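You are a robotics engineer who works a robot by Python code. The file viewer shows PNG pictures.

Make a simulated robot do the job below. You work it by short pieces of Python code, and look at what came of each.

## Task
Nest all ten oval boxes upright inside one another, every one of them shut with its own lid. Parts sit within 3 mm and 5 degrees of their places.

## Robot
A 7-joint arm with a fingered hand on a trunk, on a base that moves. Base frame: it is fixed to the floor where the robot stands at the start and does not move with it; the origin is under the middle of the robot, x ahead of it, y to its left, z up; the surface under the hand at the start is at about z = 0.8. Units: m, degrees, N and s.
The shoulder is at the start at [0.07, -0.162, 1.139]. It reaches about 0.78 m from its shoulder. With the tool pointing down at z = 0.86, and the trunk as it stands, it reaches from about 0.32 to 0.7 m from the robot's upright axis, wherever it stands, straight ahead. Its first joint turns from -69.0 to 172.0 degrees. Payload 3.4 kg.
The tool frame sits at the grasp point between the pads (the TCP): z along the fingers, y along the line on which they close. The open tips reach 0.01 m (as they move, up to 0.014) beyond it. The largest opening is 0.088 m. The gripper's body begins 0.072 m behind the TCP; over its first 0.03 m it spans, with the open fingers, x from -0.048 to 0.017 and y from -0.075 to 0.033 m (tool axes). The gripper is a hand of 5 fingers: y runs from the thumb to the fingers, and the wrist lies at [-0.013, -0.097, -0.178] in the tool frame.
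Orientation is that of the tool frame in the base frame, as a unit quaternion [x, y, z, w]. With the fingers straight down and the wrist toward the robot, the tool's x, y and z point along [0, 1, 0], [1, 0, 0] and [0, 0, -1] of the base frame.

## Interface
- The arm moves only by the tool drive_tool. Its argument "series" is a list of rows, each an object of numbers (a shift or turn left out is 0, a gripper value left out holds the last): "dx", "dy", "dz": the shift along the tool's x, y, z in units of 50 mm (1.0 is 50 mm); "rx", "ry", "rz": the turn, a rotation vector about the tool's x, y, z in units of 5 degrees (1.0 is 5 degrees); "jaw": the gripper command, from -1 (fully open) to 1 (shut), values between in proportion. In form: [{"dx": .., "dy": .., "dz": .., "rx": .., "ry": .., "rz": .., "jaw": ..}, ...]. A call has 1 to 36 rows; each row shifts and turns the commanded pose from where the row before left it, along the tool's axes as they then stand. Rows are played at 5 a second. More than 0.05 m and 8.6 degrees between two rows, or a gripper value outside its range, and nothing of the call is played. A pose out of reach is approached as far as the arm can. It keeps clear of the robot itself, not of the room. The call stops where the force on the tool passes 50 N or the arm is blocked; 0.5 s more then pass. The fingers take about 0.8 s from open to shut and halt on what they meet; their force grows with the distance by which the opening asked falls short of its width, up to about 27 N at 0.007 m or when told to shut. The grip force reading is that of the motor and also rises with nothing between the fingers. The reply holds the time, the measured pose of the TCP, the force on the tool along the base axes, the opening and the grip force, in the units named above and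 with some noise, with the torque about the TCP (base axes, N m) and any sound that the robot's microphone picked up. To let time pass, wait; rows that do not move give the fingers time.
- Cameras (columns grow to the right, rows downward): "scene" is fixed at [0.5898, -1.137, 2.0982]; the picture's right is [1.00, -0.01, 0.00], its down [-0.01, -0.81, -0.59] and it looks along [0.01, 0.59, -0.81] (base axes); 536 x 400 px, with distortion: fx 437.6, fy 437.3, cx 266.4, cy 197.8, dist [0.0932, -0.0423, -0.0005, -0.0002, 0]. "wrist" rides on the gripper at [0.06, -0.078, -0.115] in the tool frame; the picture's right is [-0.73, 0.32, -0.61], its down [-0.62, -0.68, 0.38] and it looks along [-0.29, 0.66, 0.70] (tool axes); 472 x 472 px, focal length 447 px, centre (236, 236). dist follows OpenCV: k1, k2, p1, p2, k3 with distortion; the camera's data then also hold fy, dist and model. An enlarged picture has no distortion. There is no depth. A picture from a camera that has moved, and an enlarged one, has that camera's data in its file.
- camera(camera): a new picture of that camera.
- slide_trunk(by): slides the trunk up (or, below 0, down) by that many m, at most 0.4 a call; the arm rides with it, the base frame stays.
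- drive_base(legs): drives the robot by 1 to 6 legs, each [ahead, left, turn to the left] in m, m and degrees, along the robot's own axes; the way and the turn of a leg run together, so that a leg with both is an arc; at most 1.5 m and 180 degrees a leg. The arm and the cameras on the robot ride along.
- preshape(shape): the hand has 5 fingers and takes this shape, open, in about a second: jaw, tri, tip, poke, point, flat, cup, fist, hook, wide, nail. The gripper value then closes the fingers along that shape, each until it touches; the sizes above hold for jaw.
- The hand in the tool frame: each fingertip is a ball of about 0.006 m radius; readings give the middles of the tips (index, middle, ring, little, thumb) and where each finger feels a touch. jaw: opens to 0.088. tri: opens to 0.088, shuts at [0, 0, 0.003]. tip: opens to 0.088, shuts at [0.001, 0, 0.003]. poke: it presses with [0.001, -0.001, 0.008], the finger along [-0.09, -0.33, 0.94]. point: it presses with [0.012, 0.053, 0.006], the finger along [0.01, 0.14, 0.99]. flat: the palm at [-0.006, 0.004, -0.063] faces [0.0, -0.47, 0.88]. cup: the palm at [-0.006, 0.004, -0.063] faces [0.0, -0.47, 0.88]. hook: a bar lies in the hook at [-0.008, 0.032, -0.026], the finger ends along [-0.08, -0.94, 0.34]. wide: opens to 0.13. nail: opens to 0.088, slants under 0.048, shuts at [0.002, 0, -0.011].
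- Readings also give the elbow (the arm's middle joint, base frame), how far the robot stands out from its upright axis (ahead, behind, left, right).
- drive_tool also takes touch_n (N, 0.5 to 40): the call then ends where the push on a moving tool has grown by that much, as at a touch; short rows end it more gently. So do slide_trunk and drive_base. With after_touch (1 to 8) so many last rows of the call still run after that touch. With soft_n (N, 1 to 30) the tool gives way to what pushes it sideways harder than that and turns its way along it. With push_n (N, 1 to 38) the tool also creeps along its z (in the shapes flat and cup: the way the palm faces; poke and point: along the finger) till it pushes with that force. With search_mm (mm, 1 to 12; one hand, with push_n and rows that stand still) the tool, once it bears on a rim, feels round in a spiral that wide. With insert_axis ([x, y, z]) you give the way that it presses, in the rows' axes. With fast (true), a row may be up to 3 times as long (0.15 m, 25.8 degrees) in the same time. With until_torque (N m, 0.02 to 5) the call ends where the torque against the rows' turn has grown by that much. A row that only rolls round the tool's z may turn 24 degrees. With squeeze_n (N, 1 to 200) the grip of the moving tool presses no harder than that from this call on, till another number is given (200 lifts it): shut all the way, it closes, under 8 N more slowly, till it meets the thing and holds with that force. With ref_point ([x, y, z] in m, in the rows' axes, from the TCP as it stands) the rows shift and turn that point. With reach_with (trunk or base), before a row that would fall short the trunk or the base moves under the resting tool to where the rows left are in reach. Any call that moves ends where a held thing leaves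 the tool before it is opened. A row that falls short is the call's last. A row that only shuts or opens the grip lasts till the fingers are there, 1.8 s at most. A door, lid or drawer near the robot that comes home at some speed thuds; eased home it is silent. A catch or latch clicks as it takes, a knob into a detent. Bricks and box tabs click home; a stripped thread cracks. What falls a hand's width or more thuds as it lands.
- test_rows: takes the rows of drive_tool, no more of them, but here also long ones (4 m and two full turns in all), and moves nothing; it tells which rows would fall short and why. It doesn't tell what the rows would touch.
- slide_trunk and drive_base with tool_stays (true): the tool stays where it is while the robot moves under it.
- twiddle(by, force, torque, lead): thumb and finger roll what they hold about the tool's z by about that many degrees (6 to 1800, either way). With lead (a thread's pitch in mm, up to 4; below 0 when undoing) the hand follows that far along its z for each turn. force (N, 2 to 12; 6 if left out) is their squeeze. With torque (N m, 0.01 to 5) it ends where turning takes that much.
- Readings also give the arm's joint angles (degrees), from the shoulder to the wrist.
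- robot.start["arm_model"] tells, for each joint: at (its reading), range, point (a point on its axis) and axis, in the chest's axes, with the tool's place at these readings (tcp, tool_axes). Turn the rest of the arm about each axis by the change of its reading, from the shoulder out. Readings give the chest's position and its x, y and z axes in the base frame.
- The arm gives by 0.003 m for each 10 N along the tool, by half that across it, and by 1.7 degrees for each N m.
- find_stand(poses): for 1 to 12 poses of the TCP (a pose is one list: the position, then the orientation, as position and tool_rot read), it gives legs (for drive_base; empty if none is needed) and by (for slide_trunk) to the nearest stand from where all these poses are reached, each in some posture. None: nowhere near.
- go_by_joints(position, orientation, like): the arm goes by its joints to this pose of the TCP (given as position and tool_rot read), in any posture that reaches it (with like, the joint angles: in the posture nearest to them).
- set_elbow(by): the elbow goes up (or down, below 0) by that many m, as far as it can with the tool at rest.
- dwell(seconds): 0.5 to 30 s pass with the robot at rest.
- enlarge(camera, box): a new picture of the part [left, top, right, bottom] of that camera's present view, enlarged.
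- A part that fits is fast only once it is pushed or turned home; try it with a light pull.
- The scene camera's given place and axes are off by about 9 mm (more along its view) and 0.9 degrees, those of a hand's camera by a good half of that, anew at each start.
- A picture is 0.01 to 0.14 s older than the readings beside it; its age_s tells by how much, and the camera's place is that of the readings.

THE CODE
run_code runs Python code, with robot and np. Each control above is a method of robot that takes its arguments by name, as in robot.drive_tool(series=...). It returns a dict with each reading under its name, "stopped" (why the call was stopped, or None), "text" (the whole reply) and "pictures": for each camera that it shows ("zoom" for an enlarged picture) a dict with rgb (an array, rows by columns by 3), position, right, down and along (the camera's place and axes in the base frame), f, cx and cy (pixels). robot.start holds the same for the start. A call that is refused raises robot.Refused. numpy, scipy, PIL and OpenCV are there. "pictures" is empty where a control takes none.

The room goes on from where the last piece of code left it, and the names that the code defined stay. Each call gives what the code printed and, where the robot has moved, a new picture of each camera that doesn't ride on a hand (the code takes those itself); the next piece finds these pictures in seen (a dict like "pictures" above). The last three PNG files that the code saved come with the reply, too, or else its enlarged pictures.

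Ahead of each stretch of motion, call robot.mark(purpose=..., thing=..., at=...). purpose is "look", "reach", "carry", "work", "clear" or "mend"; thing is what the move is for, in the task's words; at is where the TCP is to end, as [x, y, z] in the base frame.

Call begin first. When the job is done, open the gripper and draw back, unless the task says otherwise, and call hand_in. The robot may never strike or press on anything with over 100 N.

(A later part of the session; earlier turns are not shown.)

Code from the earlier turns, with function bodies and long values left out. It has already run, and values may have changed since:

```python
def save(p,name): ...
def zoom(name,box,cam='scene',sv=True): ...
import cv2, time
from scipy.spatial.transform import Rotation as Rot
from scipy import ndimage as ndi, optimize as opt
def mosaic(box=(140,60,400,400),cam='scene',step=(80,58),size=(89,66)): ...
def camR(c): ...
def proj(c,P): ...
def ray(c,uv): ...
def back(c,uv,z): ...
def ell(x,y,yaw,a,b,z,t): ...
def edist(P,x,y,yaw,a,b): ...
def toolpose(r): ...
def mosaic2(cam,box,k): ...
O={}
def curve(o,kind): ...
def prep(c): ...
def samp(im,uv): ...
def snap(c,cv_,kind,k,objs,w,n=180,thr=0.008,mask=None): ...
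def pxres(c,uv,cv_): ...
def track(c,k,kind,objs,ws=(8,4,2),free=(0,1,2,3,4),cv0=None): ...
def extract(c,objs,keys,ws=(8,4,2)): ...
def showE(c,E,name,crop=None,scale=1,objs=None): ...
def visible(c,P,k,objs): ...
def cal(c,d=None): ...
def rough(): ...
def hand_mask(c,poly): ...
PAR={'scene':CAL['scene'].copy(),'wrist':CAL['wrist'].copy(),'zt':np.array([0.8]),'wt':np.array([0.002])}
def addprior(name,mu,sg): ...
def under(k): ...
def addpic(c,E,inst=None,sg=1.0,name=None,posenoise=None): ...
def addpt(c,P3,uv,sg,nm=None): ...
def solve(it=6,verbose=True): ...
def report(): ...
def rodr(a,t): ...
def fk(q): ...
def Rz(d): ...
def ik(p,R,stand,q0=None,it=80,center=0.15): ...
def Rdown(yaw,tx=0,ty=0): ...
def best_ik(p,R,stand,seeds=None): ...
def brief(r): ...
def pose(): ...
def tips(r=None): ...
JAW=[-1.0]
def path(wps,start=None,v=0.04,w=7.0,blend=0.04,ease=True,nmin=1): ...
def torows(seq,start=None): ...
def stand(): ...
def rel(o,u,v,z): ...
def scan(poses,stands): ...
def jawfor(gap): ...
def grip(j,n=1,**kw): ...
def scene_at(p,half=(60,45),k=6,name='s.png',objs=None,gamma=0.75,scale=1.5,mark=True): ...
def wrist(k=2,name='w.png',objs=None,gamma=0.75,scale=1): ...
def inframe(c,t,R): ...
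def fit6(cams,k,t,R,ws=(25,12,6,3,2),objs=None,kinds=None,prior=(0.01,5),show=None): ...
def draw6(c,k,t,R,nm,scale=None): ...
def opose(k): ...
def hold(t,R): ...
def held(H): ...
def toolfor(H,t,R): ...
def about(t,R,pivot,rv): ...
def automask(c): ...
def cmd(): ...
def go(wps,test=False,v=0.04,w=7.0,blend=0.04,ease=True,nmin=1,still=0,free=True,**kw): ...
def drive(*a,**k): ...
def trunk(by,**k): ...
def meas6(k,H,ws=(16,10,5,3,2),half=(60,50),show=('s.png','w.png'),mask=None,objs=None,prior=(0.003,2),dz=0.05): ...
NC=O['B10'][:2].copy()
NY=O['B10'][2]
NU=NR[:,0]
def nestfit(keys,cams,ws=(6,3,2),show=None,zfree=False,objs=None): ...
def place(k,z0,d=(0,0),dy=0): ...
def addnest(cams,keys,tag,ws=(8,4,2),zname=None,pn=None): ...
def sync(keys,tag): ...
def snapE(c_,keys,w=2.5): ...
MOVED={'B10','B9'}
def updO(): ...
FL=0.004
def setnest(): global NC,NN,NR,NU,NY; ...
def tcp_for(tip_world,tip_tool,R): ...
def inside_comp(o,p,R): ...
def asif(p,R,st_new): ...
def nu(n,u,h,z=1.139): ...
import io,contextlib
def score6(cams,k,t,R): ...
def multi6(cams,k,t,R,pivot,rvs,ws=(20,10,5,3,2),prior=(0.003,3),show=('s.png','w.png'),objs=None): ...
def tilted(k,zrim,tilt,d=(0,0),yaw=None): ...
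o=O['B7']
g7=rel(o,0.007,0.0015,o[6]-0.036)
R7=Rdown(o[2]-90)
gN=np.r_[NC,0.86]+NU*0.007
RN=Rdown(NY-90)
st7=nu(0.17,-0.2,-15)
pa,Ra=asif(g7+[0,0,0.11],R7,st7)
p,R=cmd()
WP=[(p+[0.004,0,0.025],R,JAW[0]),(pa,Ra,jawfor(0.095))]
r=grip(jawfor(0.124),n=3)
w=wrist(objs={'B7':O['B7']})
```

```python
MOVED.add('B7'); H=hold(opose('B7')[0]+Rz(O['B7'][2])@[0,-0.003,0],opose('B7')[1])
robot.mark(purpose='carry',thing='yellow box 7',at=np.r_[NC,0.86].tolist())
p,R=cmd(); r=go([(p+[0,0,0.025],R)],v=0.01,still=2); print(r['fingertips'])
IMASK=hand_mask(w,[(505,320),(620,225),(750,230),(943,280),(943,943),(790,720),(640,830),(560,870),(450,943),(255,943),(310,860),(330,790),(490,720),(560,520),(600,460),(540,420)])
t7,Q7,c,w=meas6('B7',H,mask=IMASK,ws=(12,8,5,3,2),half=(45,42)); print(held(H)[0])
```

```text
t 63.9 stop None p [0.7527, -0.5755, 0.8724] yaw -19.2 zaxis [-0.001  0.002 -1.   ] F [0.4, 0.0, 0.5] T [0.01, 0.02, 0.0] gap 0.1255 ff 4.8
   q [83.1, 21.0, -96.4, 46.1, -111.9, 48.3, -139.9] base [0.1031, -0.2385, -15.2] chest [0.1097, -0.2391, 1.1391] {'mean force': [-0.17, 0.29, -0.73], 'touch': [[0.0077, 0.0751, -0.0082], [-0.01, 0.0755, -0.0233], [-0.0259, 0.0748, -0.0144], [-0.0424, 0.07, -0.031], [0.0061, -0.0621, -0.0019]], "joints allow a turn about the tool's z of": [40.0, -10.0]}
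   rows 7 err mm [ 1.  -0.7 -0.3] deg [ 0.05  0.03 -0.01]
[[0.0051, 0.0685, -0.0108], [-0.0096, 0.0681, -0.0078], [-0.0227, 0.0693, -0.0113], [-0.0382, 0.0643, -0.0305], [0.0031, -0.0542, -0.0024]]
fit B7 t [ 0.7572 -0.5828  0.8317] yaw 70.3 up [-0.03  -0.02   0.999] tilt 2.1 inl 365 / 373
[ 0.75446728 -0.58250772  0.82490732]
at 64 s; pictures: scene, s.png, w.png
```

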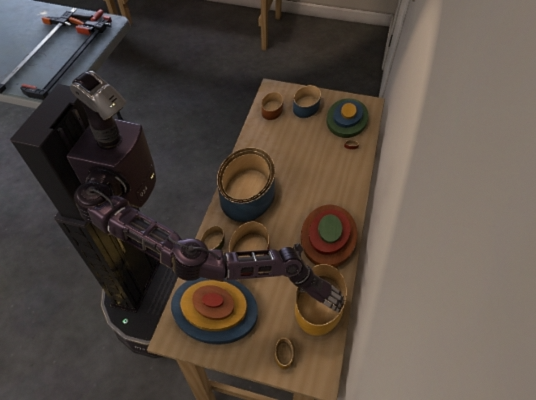

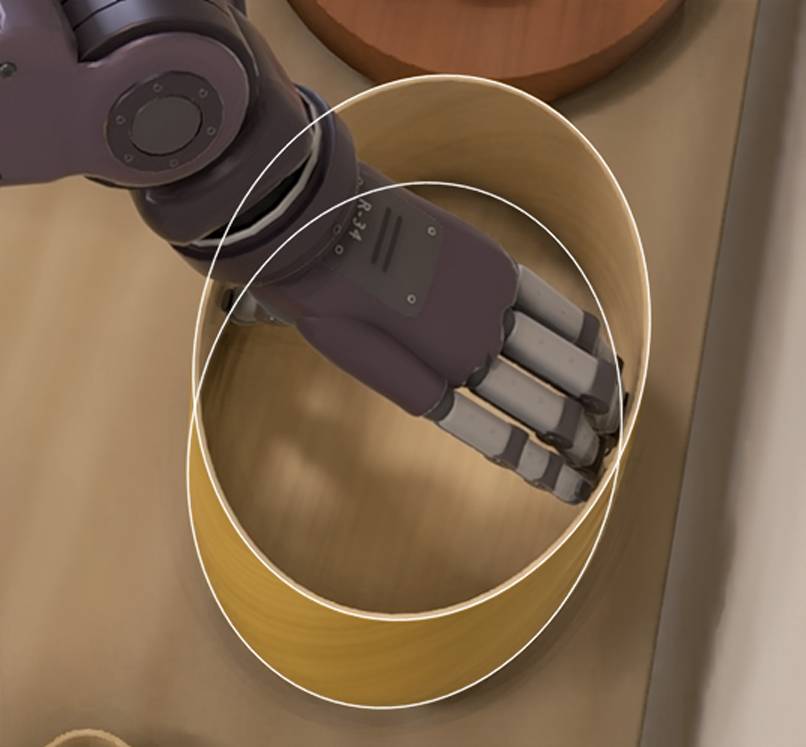

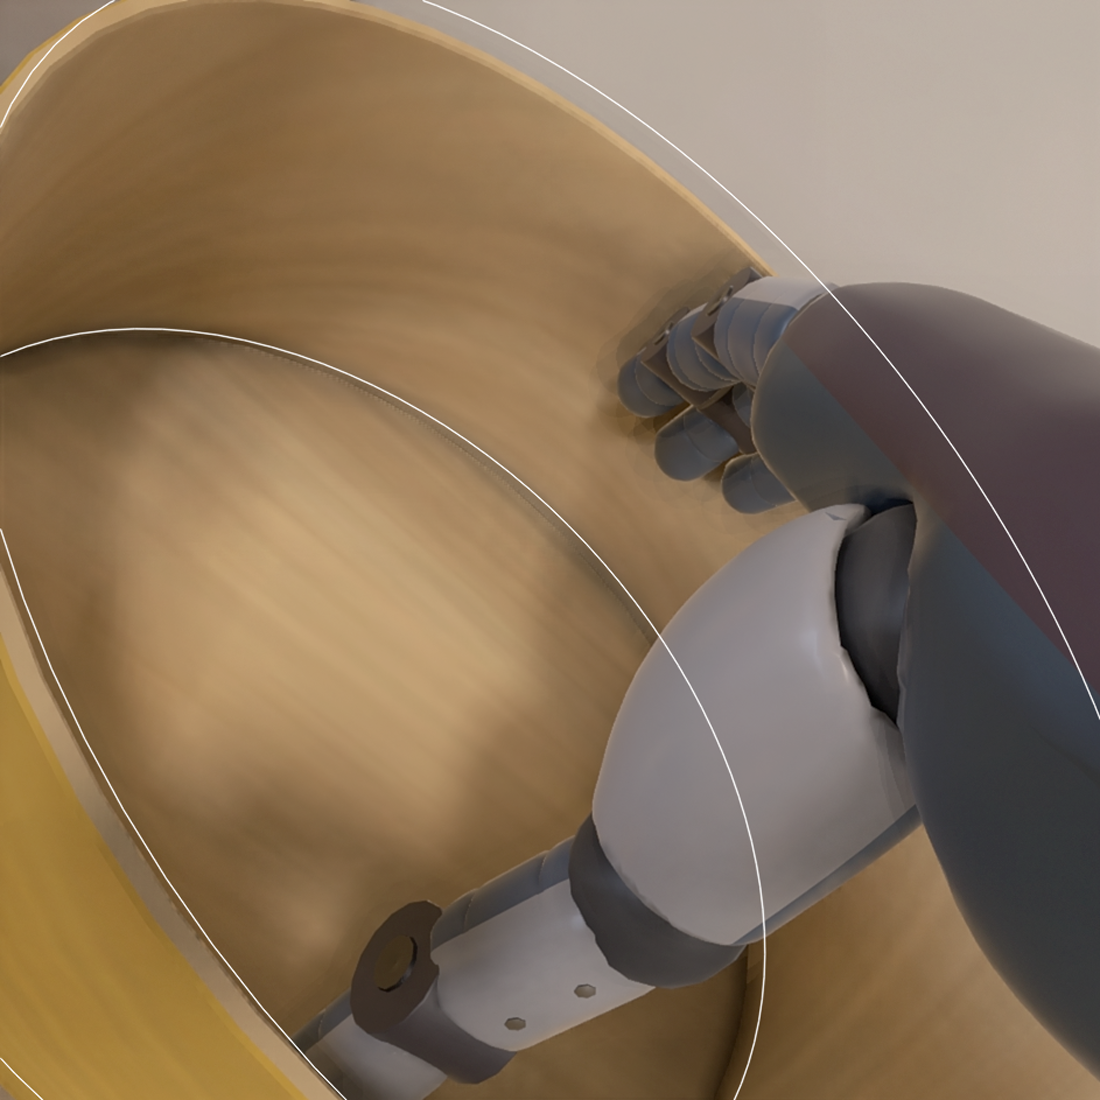

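```python
import inspect
def fit6(cams,k,t,R,ws=(25,12,6,3,2),objs=None,kinds=None,prior=(0.01,5),show=None,wk=2.0):
    a,b,h=PAR['s'+k]; o=np.array([0,0,0,a,b,0,h]); t=np.array(t,float); t0,R0=t.copy(),R.copy()
    kinds=kinds or (['ro','ri','bo'] if k[0]=='B' else ['to','bo'])
    for w in ws:
        obs=[]
        for c in cams:
            ci=inframe(c,t,R); ww=w*(wk if c['cam']=='wrist' else 1)
            for kd in kinds:
                if kd=='ri' and w>6: continue
                uv=snap(ci,curve(o,kd),kd,k,{},ww)
                if objs and len(uv):
                    P=back(ci,uv,curve(o,kd)[5])@R.T+t; uv=uv[visible(c,P,k,objs)]
                if len(uv): obs.append((c,kd,uv))
        def tr(p): return t+p[:3],Rot.from_rotvec(p[3:6]).as_matrix()@R
        def f(p):
            t2,R2=tr(p)
            return np.concatenate([(pxres(inframe(c,t2+(p[6:9] if c['cam']=='wrist' else 0),R2),uv,curve(o,kd))-{'ro':.3,'ri':-.3}.get(kd,0))/(2 if kd=='bo' else 1)/(1.5 if c['cam']=='wrist' else 1) for c,kd,uv in obs])
        fs=max(w/5,0.6)
        def g(p):
            r=f(p); r=np.sign(r)*fs*np.sqrt(np.log1p((r/fs)**2)); t2,R2=tr(p)
            return np.r_[r,(t2-t0)/prior[0],np.degrees(Rot.from_matrix(R2@R0.T).as_rotvec())/prior[1],p[6:9]/0.0003]
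        s=opt.least_squares(g,np.zeros(9),x_scale=[.001]*3+[.01]*3+[.001]*3); res=f(s.x); t,R=tr(s.x)
    print('fit',k,'t',np.round(t,4),'yaw %.1f'%(np.degrees(np.arctan2(R[1,0],R[0,0]))%180),'up',np.round(R[:,2],3),'tilt %.1f'%np.degrees(np.arccos(R[2,2])),'inl',int((np.abs(res)<1).sum()),'/',len(res),'cam gap',np.round(s.x[6:9]*1000,1))
    if show:
        for c,nm in zip(cams,show): draw6(c,k,t,R,nm)
    return t,R
t7,Q7=fit6([c,w],'B7',t7+[0,0.003,-0.005],Q7,ws=(14,8,5,3,2),prior=(.003,2)); H=hold(t7,Q7)
r=brief(robot.dwell(seconds=2.5)); print(r['fingertips'])
t7,Q7,c,w=meas6('B7',H,mask=IMASK,ws=(12,8,5,3,2),half=(45,42))
```

```text
fit B7 t [ 0.7568 -0.5804  0.8284] yaw 69.8 up [-0.02  -0.031  0.999] tilt 2.1 inl 385 / 397 cam gap [-0.4  0.1 -0.3]
t 66.4 stop None p [0.7527, -0.5755, 0.8724] yaw -19.2 zaxis [-0.001  0.002 -1.   ] F [-0.2, 1.4, 0.6] T [0.03, 0.03, 0.01] gap 0.1198 ff 1.0
   q [83.1, 21.0, -96.4, 46.1, -111.9, 48.3, -139.9] base [0.1031, -0.2385, -15.2] chest [0.1097, -0.2391, 1.1391] {'mean force': [-0.02, -0.04, -0.15], 'touch': [[0.0089, 0.0721, -0.006], [-0.0085, 0.0722, -0.02], [-0.0254, 0.0717, -0.0127], [-0.0412, 0.0688, -0.0277], [0.0021, -0.0645, -0.0027]]}
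[[0.0053, 0.0659, -0.0081], [-0.0087, 0.0631, -0.0062], [-0.0232, 0.0656, -0.0101], [-0.0378, 0.0636, -0.0292], [-0.0022, -0.0568, -0.0043]]
fit B7 t [ 0.7518 -0.5817  0.8272] yaw 71.7 up [ 0.013 -0.027  1.   ] tilt 1.7 inl 384 / 395 cam gap [-0.4  0.1 -0.4]
at 66 s; pictures: scene, s.png, w.png
```

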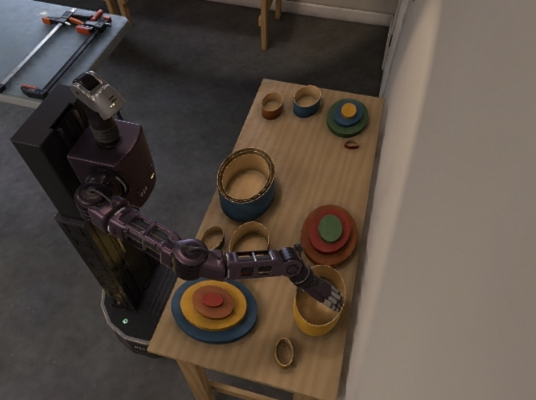

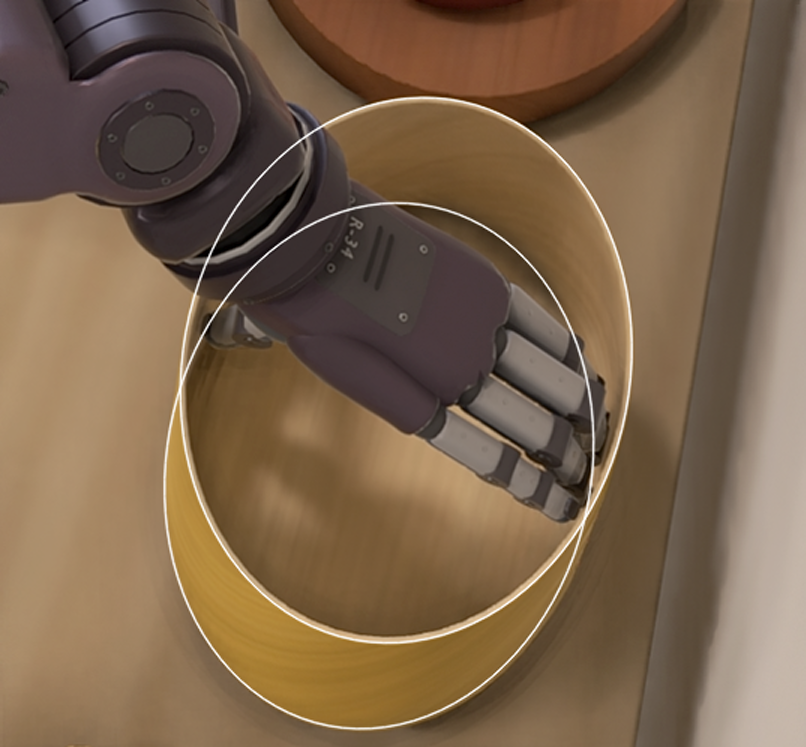

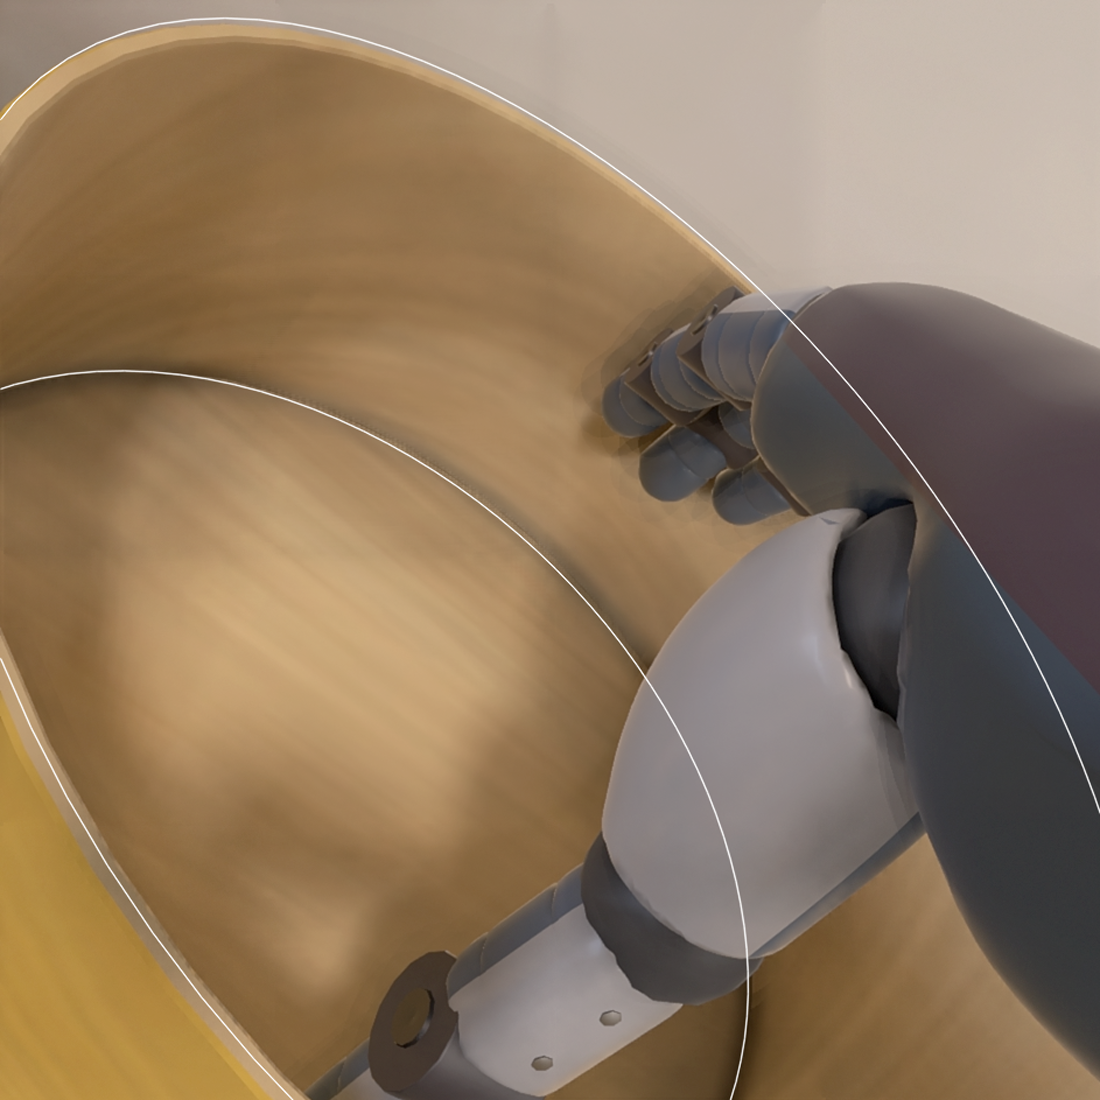

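```python
H=hold(t7,Q7); stN=(-0.04,0.0,-15,1.139); YAW7=O['B8'][2]+1.0
over=toolfor(H,np.r_[O['B8'][:2],0.935],Rz(YAW7)); pa,Ra=asif(*over,stN); p,R=cmd(); print(pa)
JAW[0]=-1.0
r=go([(p+[-0.005,0.003,0.08],R,-1.0),(pa,Ra)],v=0.03,w=4,blend=0.05); print(r['fingertips'])
t7,Q7,c,w=meas6('B7',H,mask=IMASK,ws=(14,8,5,3,2),half=(45,45)); print(held(H)[0])
```

```text
[ 0.67418721 -0.36020756  0.98000382]
t 69.4 stop None p [0.673, -0.3587, 0.9783] yaw -18.6 zaxis [ 0.016 -0.026 -1.   ] F [-0.3, -0.2, -1.0] T [0.03, 0.01, -0.03] gap 0.127 ff 0.1
   q [107.8, 12.4, -111.5, 89.4, -112.1, 68.4, -92.2] base [0.1031, -0.2385, -15.2] chest [0.1095, -0.2373, 1.138] {'touch': [[0.0067, 0.0764, -0.0087], [-0.0084, 0.079, -0.0253], [-0.0221, 0.0786, -0.0142], None, [-0.0076, -0.0596, -0.001]], "joints allow a turn about the tool's z of": [60.0, -50.0]}
   rows 13 err mm [-1.2  1.5 -1.7] deg [-0.01 -0.19 -0.06]
[[0.0043, 0.0697, -0.0118], [-0.0083, 0.0709, -0.011], [-0.0229, 0.0721, -0.0152], [-0.0395, 0.0658, -0.0331], [-0.0111, -0.0517, -0.0025]]
fit B7 t [ 0.6778 -0.3756  0.9364] yaw 75.9 up [-0.016  0.043  0.999] tilt 2.7 inl 398 / 421 cam gap [0.1 0.2 0.1]
[ 0.67292649 -0.36608712  0.93329702]
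at 69 s; pictures: scene, s.png, w.png
```

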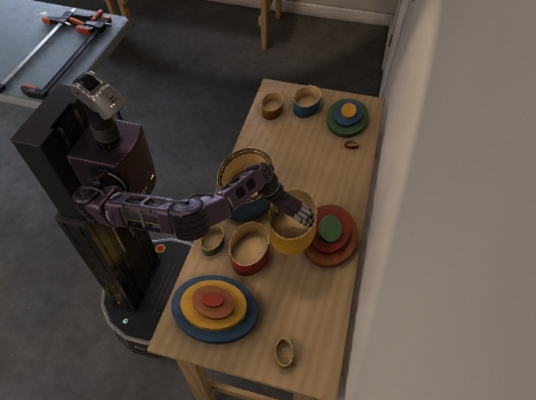

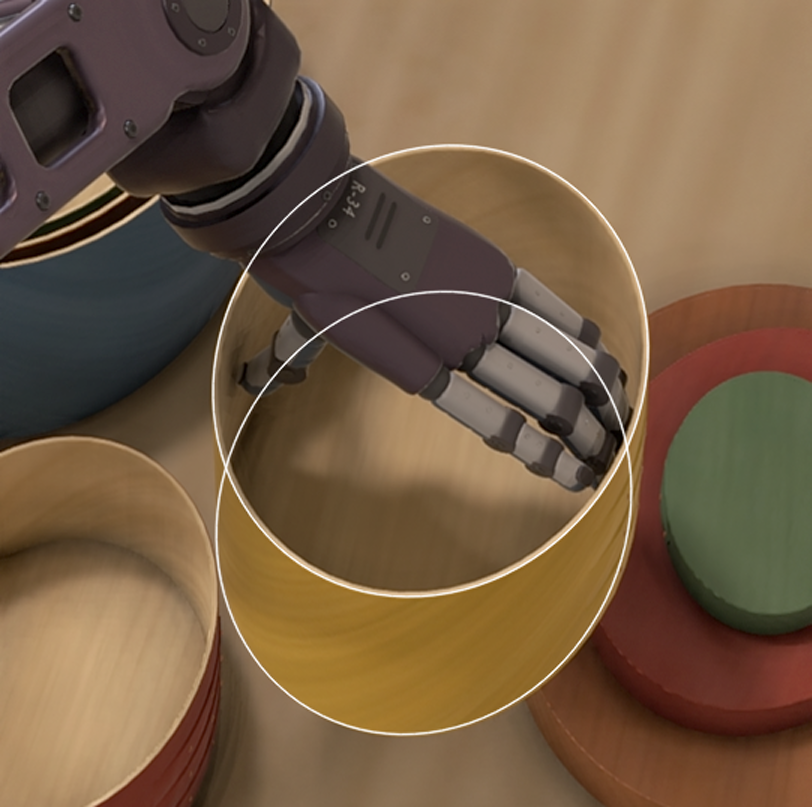

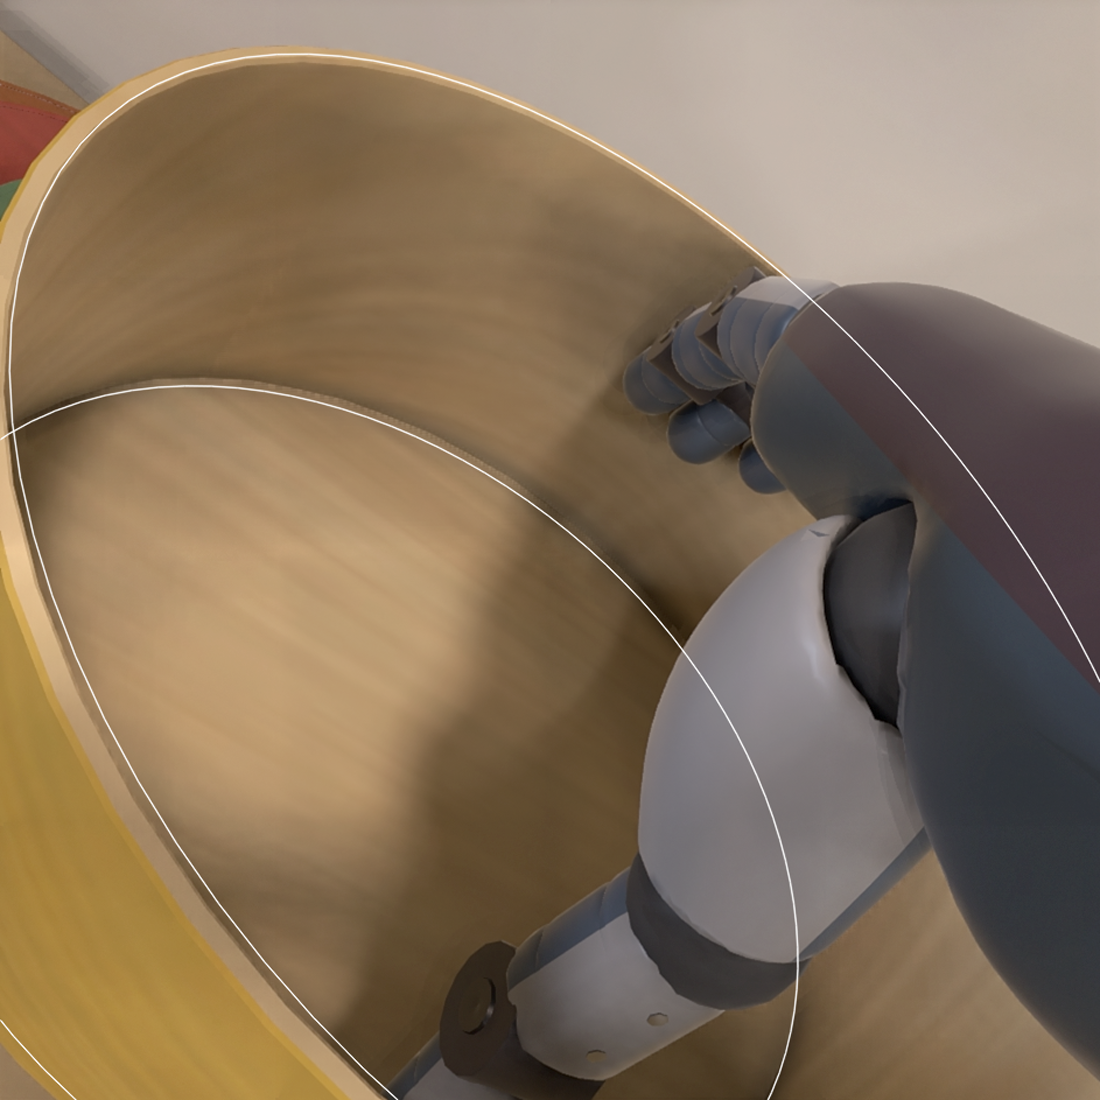

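```python
H=hold(t7,Q7)
def wscore(c_,k,t,R,w=10):
    a,b,h=PAR['s'+k]; o=np.array([0,0,0,a,b,0,h]); ci=inframe(c_,t,R); n=0
    for kd in(['ro','ri'] if k[0]=='B' else ['to','bo']):
        uv=snap(ci,curve(o,kd),kd,k,{},w,thr=0.004)
        if len(uv): n+=np.sum(np.exp(-(pxres(ci,uv,curve(o,kd))/4)**2))
    return n
def meas6(k,H,ws=(14,8,5,3,2),half=(50,48),show=('s.png','w.png'),mask=None,objs=None,prior=(0.003,2),dz=0.05,cams=None):
    if cams is None: c=scene_at(held(H)[0]+[0,0,dz],half=half,name=None); w=wrist(name=None); w['mask']=mask
    else: c,w=cams
    with contextlib.redirect_stdout(io.StringIO()):
        t,Q=fit6([c,w],k,*held(H),ws=ws,prior=prior,objs=objs)
    d=t-c['position']; d/=np.linalg.norm(d); ss=np.arange(-8,8.1,1)*1e-3; sc=[wscore(w,k,t+d*s_,Q) for s_ in ss]; t=t+d*ss[int(np.argmax(sc))]
    t,Q=fit6([c,w],k,t,Q,ws=(4,3,2),prior=prior,show=show,objs=objs,wk=3); return t,Q,c,w
snap.__defaults__=(180,0.005,None)
s_=stand(); r=drive(s_[0]+O['B8'][0]-t7[0],s_[1]+O['B8'][1]-t7[1],s_[2]); print(r['fingertips'])
t7,Q7,c,w=meas6('B7',H,mask=IMASK); print(held(H)[0],O['B8'])
```

```text
t 72.2 stop None p [0.5203, -0.1126, 0.9789] yaw -18.6 zaxis [ 0.013 -0.028 -1.   ] F [-0.3, -0.4, -1.4] T [0.0, -0.04, 0.02] gap 0.127 ff 0.1
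   q [107.7, 12.4, -111.5, 89.2, -111.9, 68.5, -92.5] base [-0.0454, 0.0107, -15.0] chest [-0.0431, 0.0084, 1.1365] {'touch': [[0.0081, 0.0745, -0.0077], [-0.0102, 0.0782, -0.0246], [-0.0232, 0.0787, -0.0142], None, [-0.0076, -0.0601, -0.0005]]}
[[0.0055, 0.0696, -0.0121], [-0.0099, 0.0703, -0.0116], [-0.0242, 0.072, -0.0147], [-0.0395, 0.0658, -0.0331], [-0.011, -0.0529, -0.003]]
fit B7 t [ 0.5254 -0.1266  0.9359] yaw 77.2 up [-0.037 -0.018  0.999] tilt 2.4 inl 411 / 425 cam gap [-0.   0.5  0.3]
[ 0.52493661 -0.12955824  0.93706109] [ 0.52466565 -0.12674077 71.50605265  0.10757682  0.08087358  0.80888557
  0.90165004]
at 72 s; pictures: scene, s.png, w.png
```

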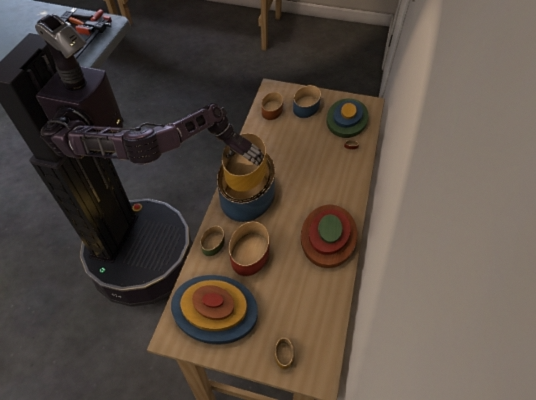

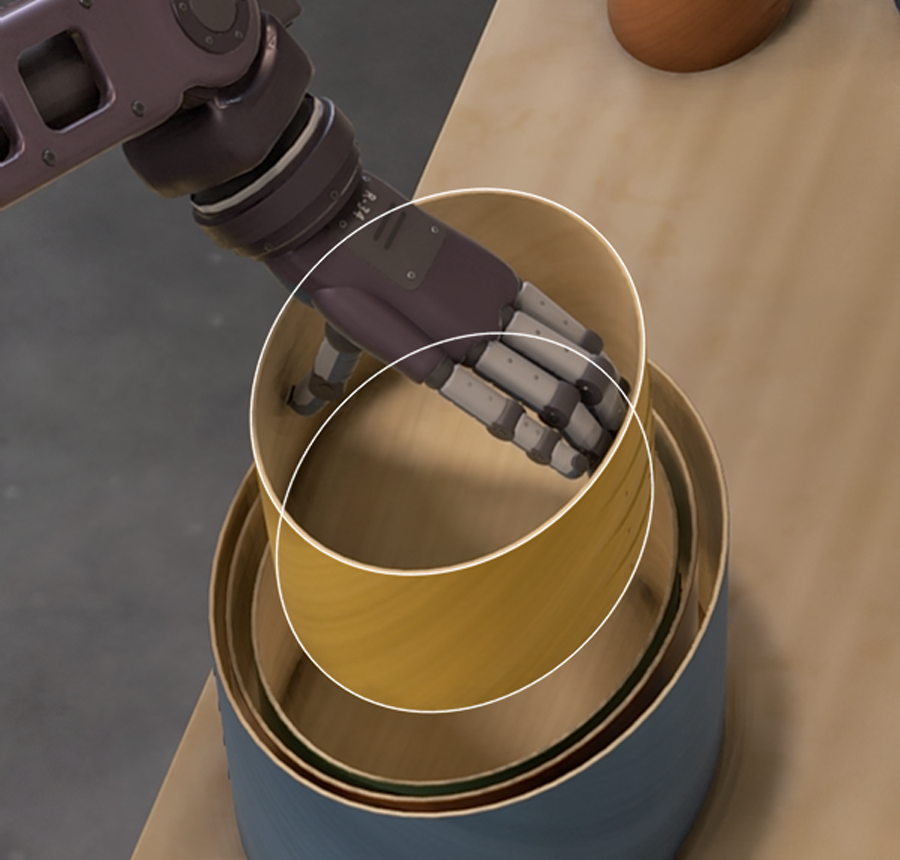

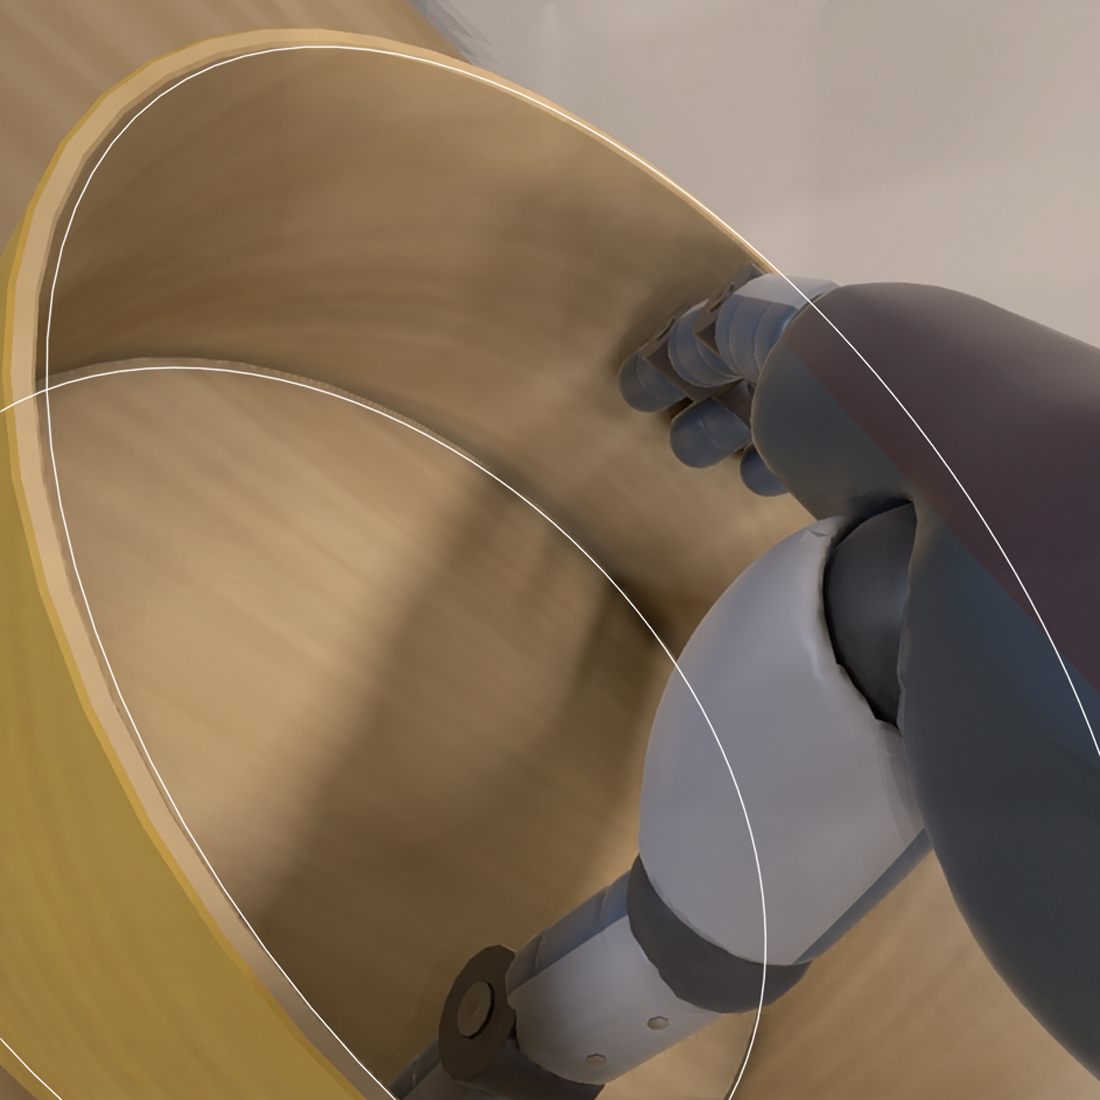

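```python
def meas6(k,H,half=(50,48),show=('s.png','w.png'),mask=None,objs=None,prior=(0.004,3),dz=0.05,cams=None,spread=2.5,ws=(14,8,5,3),kinds=None):
    if cams is None: c=scene_at(held(H)[0]+[0,0,dz],half=half,name=None); w=wrist(name=None); w['mask']=mask
    else: c,w=cams
    out=[]
    with contextlib.redirect_stdout(io.StringIO()):
        t,Q=fit6([c,w],k,*held(H),ws=ws,prior=prior,objs=objs,kinds=kinds)
        d=t-c['position']; d/=np.linalg.norm(d); top=t+Q[:,2]*PAR['s'+k][2]
        for s_,rx,ry in [(0,0,0),(-4,0,0),(4,0,0),(0,1,0),(0,-1,0),(0,0,1),(0,0,-1)]:
            ti,Qi=about(t+d*s_*1e-3,Q,top+d*s_*1e-3,Q@np.radians([rx*spread,ry*spread,0]))
            try: ti,Qi=fit6([c,w],k,ti,Qi,ws=(10,6,3),prior=prior,objs=objs,wk=4,kinds=kinds)
            except Exception: continue
            out.append((wscore(w,k,ti,Qi)+0.3*score6([c],k,ti,Qi),ti,Qi))
    out.sort(key=lambda a:-a[0]); print([int(o_[0]) for o_ in out])
    t,Q=fit6([c,w],k,out[0][1],out[0][2],ws=(3,2),prior=prior,show=show,objs=objs,wk=3,kinds=kinds); return t,Q,c,w
t=time.time(); t7,Q7,c,w=meas6('B7',H,cams=(c,w)); print(time.time()-t)
```

```text
[137, 135, 122, 122, 121, 121, 121]
fit B7 t [ 0.5254 -0.1266  0.9359] yaw 77.2 up [-0.037 -0.018  0.999] tilt 2.4 inl 411 / 426 cam gap [0.  0.5 0.3]
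27.85652232170105
at 72 s; pictures: s.png, w.png
```

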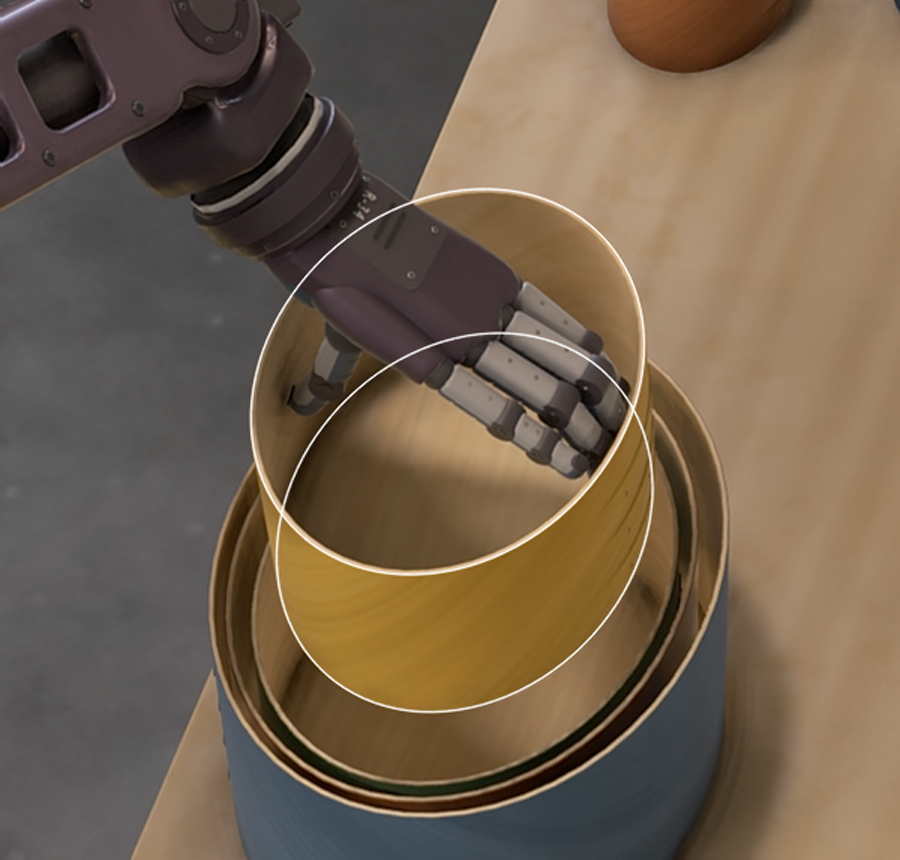

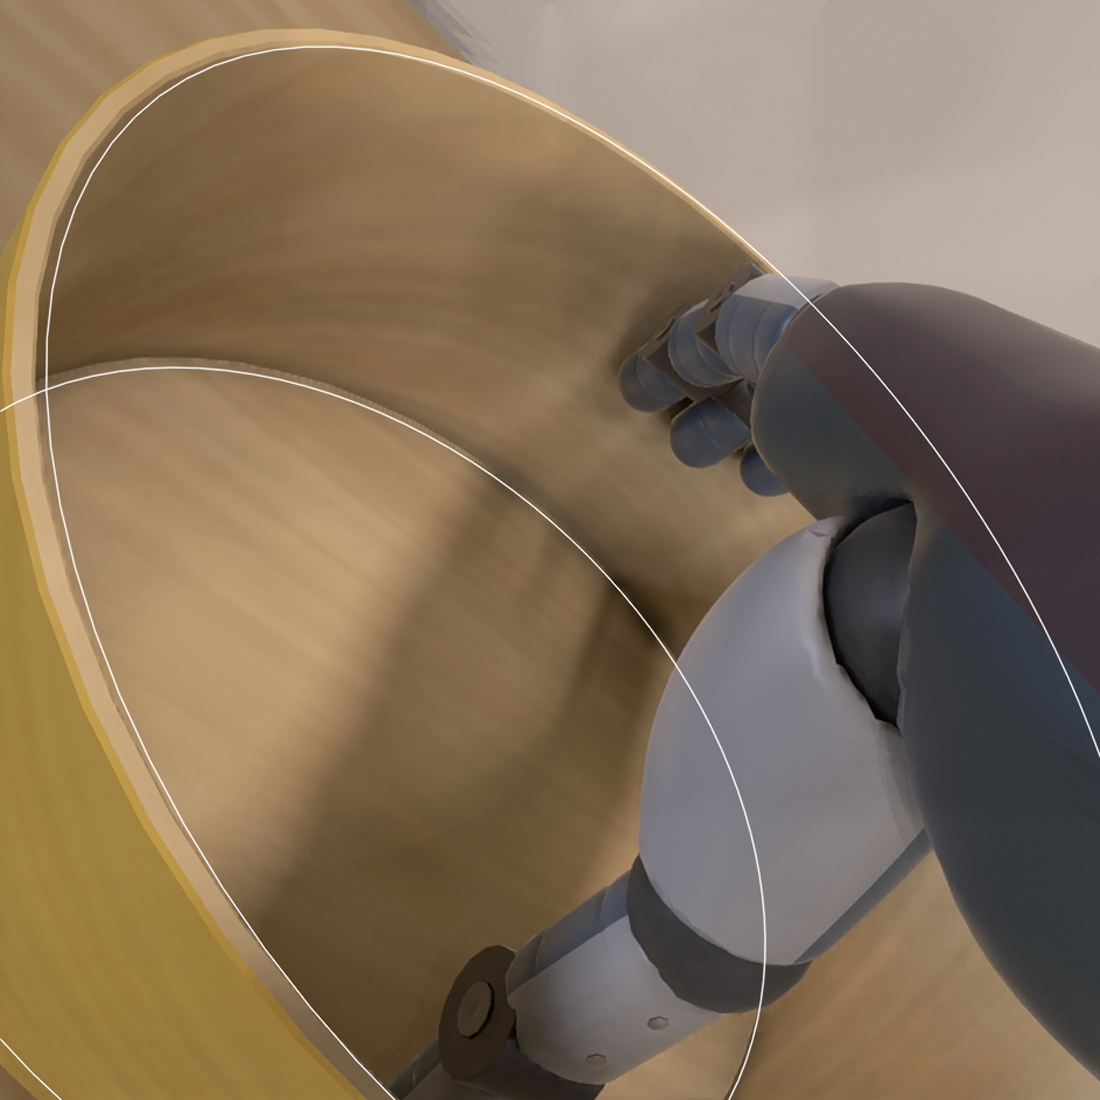

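```python
tw,Qw=fit6([w],'B7',t7+[-0.001,0.003,0],Q7,ws=(25,15,8,5,3),prior=(0.003,2),kinds=['ro','ri'],show=['w.png'])
ts,Qs=fit6([c],'B7',t7,Q7,ws=(3,2),prior=(0.003,2))
print(w['age_s'],c['age_s']); draw6(c,'B7',tw,Qw,'s.png')
h=PAR['sB7'][2]; print(tw+Qw[:,2]*h, ts+Qs[:,2]*h)
```

```text
fit B7 t [ 0.5231 -0.1228  0.9376] yaw 78.9 up [-0.033 -0.035  0.999] tilt 2.7 inl 64 / 128 cam gap [-0.  0.  0.]
fit B7 t [ 0.5255 -0.1279  0.9372] yaw 77.3 up [-0.037 -0.016  0.999] tilt 2.3 inl 389 / 392 cam gap [0. 0. 0.]
0.095 0.122
[ 0.52039184 -0.12569638  1.02009   ] [ 0.52243249 -0.12926681  1.01973574]
at 72 s; pictures: w.png, s.png
```

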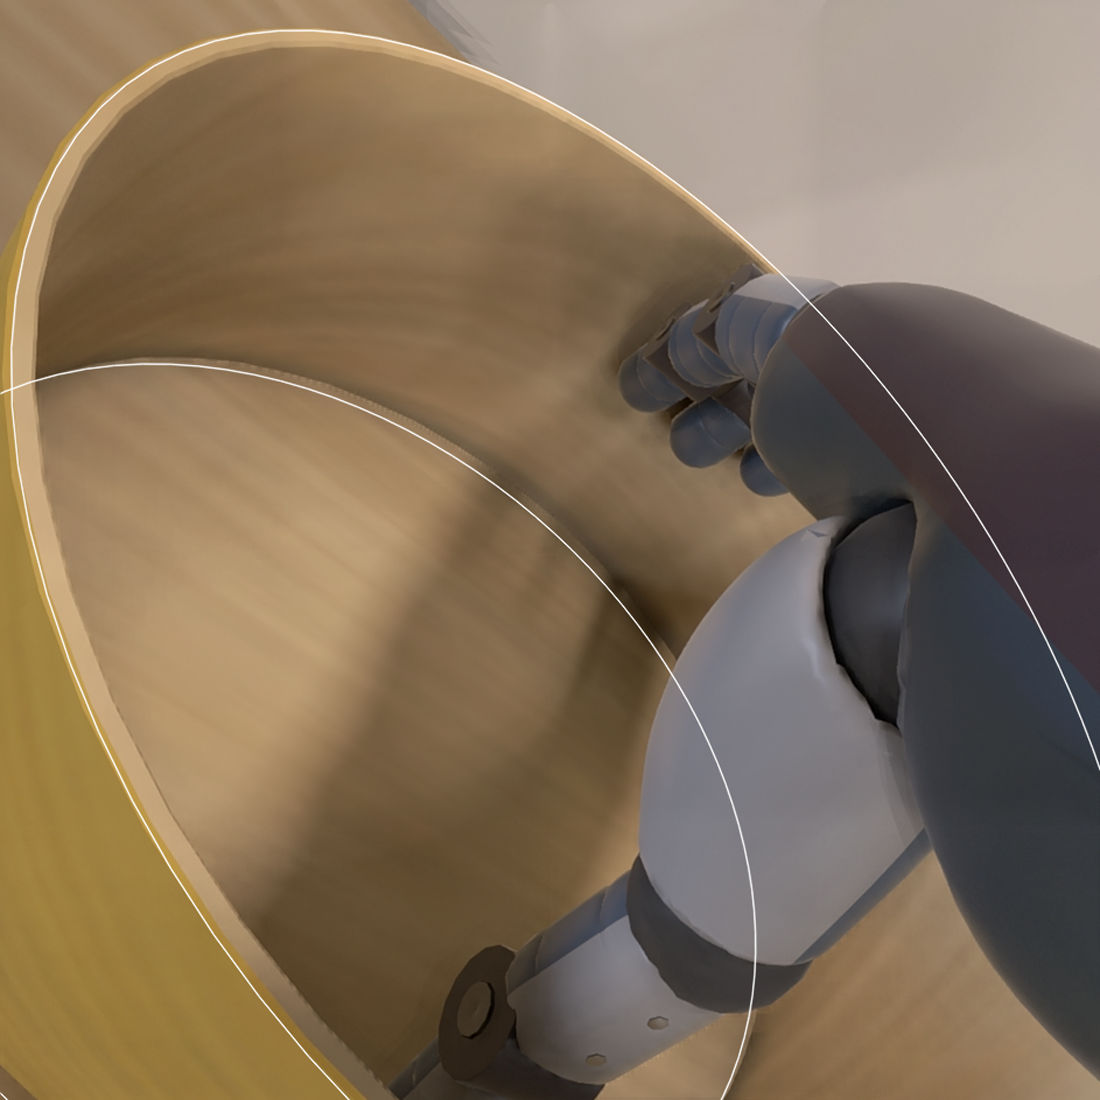

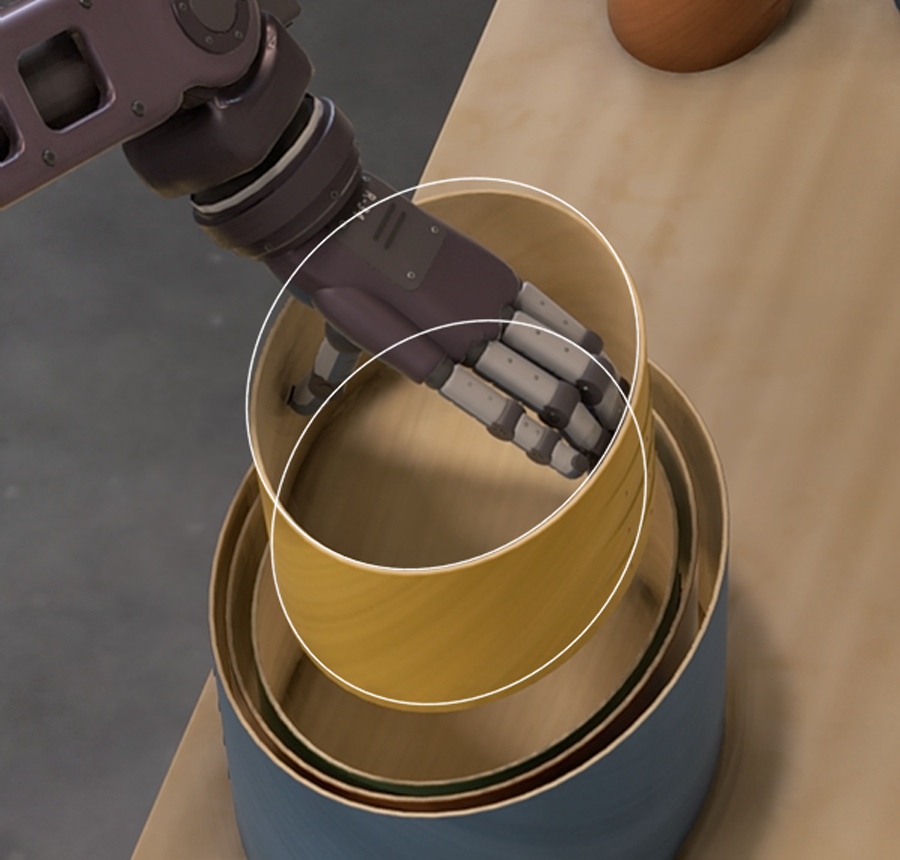

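```python
H=hold((tw+ts+[-0.002,0.0036,0])/2,Qw); C8=O['B8'][:2].copy(); Z7=O['B8'][5]+FL
r=go([toolfor(H,np.r_[C8,0.905],Rz(YAW7)),toolfor(H,np.r_[C8,Z7+0.007],Rz(YAW7))],v=0.015,w=3,still=2); print(r['fingertips'])
t7,Q7,c,w=meas6('B7',H,mask=IMASK,kinds=['ro','ri'],objs={k:O[k] for k in('B10','B9','B8')},ws=(6,4,3),spread=1.5); print(held(H)[0],C8)
```

```text
t 75.2 stop None p [0.5231, -0.1132, 0.8605] yaw -24.8 zaxis [-0.027 -0.058 -0.998] F [-0.9, -0.5, -0.4] T [0.01, -0.02, 0.04] gap 0.1266 ff 0.1
   q [95.0, 6.0, -118.3, 80.6, -120.7, 66.6, -82.8] base [-0.0455, 0.0108, -15.0] chest [-0.0431, 0.0085, 1.1365] {'mean force': [0.31, 0.1, -1.03], 'touch': [[0.0073, 0.0759, -0.008], [-0.0105, 0.078, -0.0254], None, None, [-0.0088, -0.0609, -0.0011]], "joints allow a turn about the tool's z of": [50.0, -50.0]}
   rows 12 err mm [-1.3  1.  -0.6] deg [0.14 0.02 0.11]
[[0.0055, 0.0696, -0.0121], [-0.0094, 0.0713, -0.0107], [-0.0232, 0.0711, -0.0149], [-0.0395, 0.0658, -0.0331], [-0.011, -0.0529, -0.003]]
[163, 162, 162, 162, 161, 161, 161]
fit B7 t [ 0.5264 -0.1292  0.817 ] yaw 70.6 up [-0.001  0.028  1.   ] tilt 1.6 inl 383 / 427 cam gap [-0.4  0.5  0.1]
[ 0.52338074 -0.125612    0.81926435] [ 0.52466565 -0.12674077]
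at 75 s; pictures: scene, s.png, w.png
```

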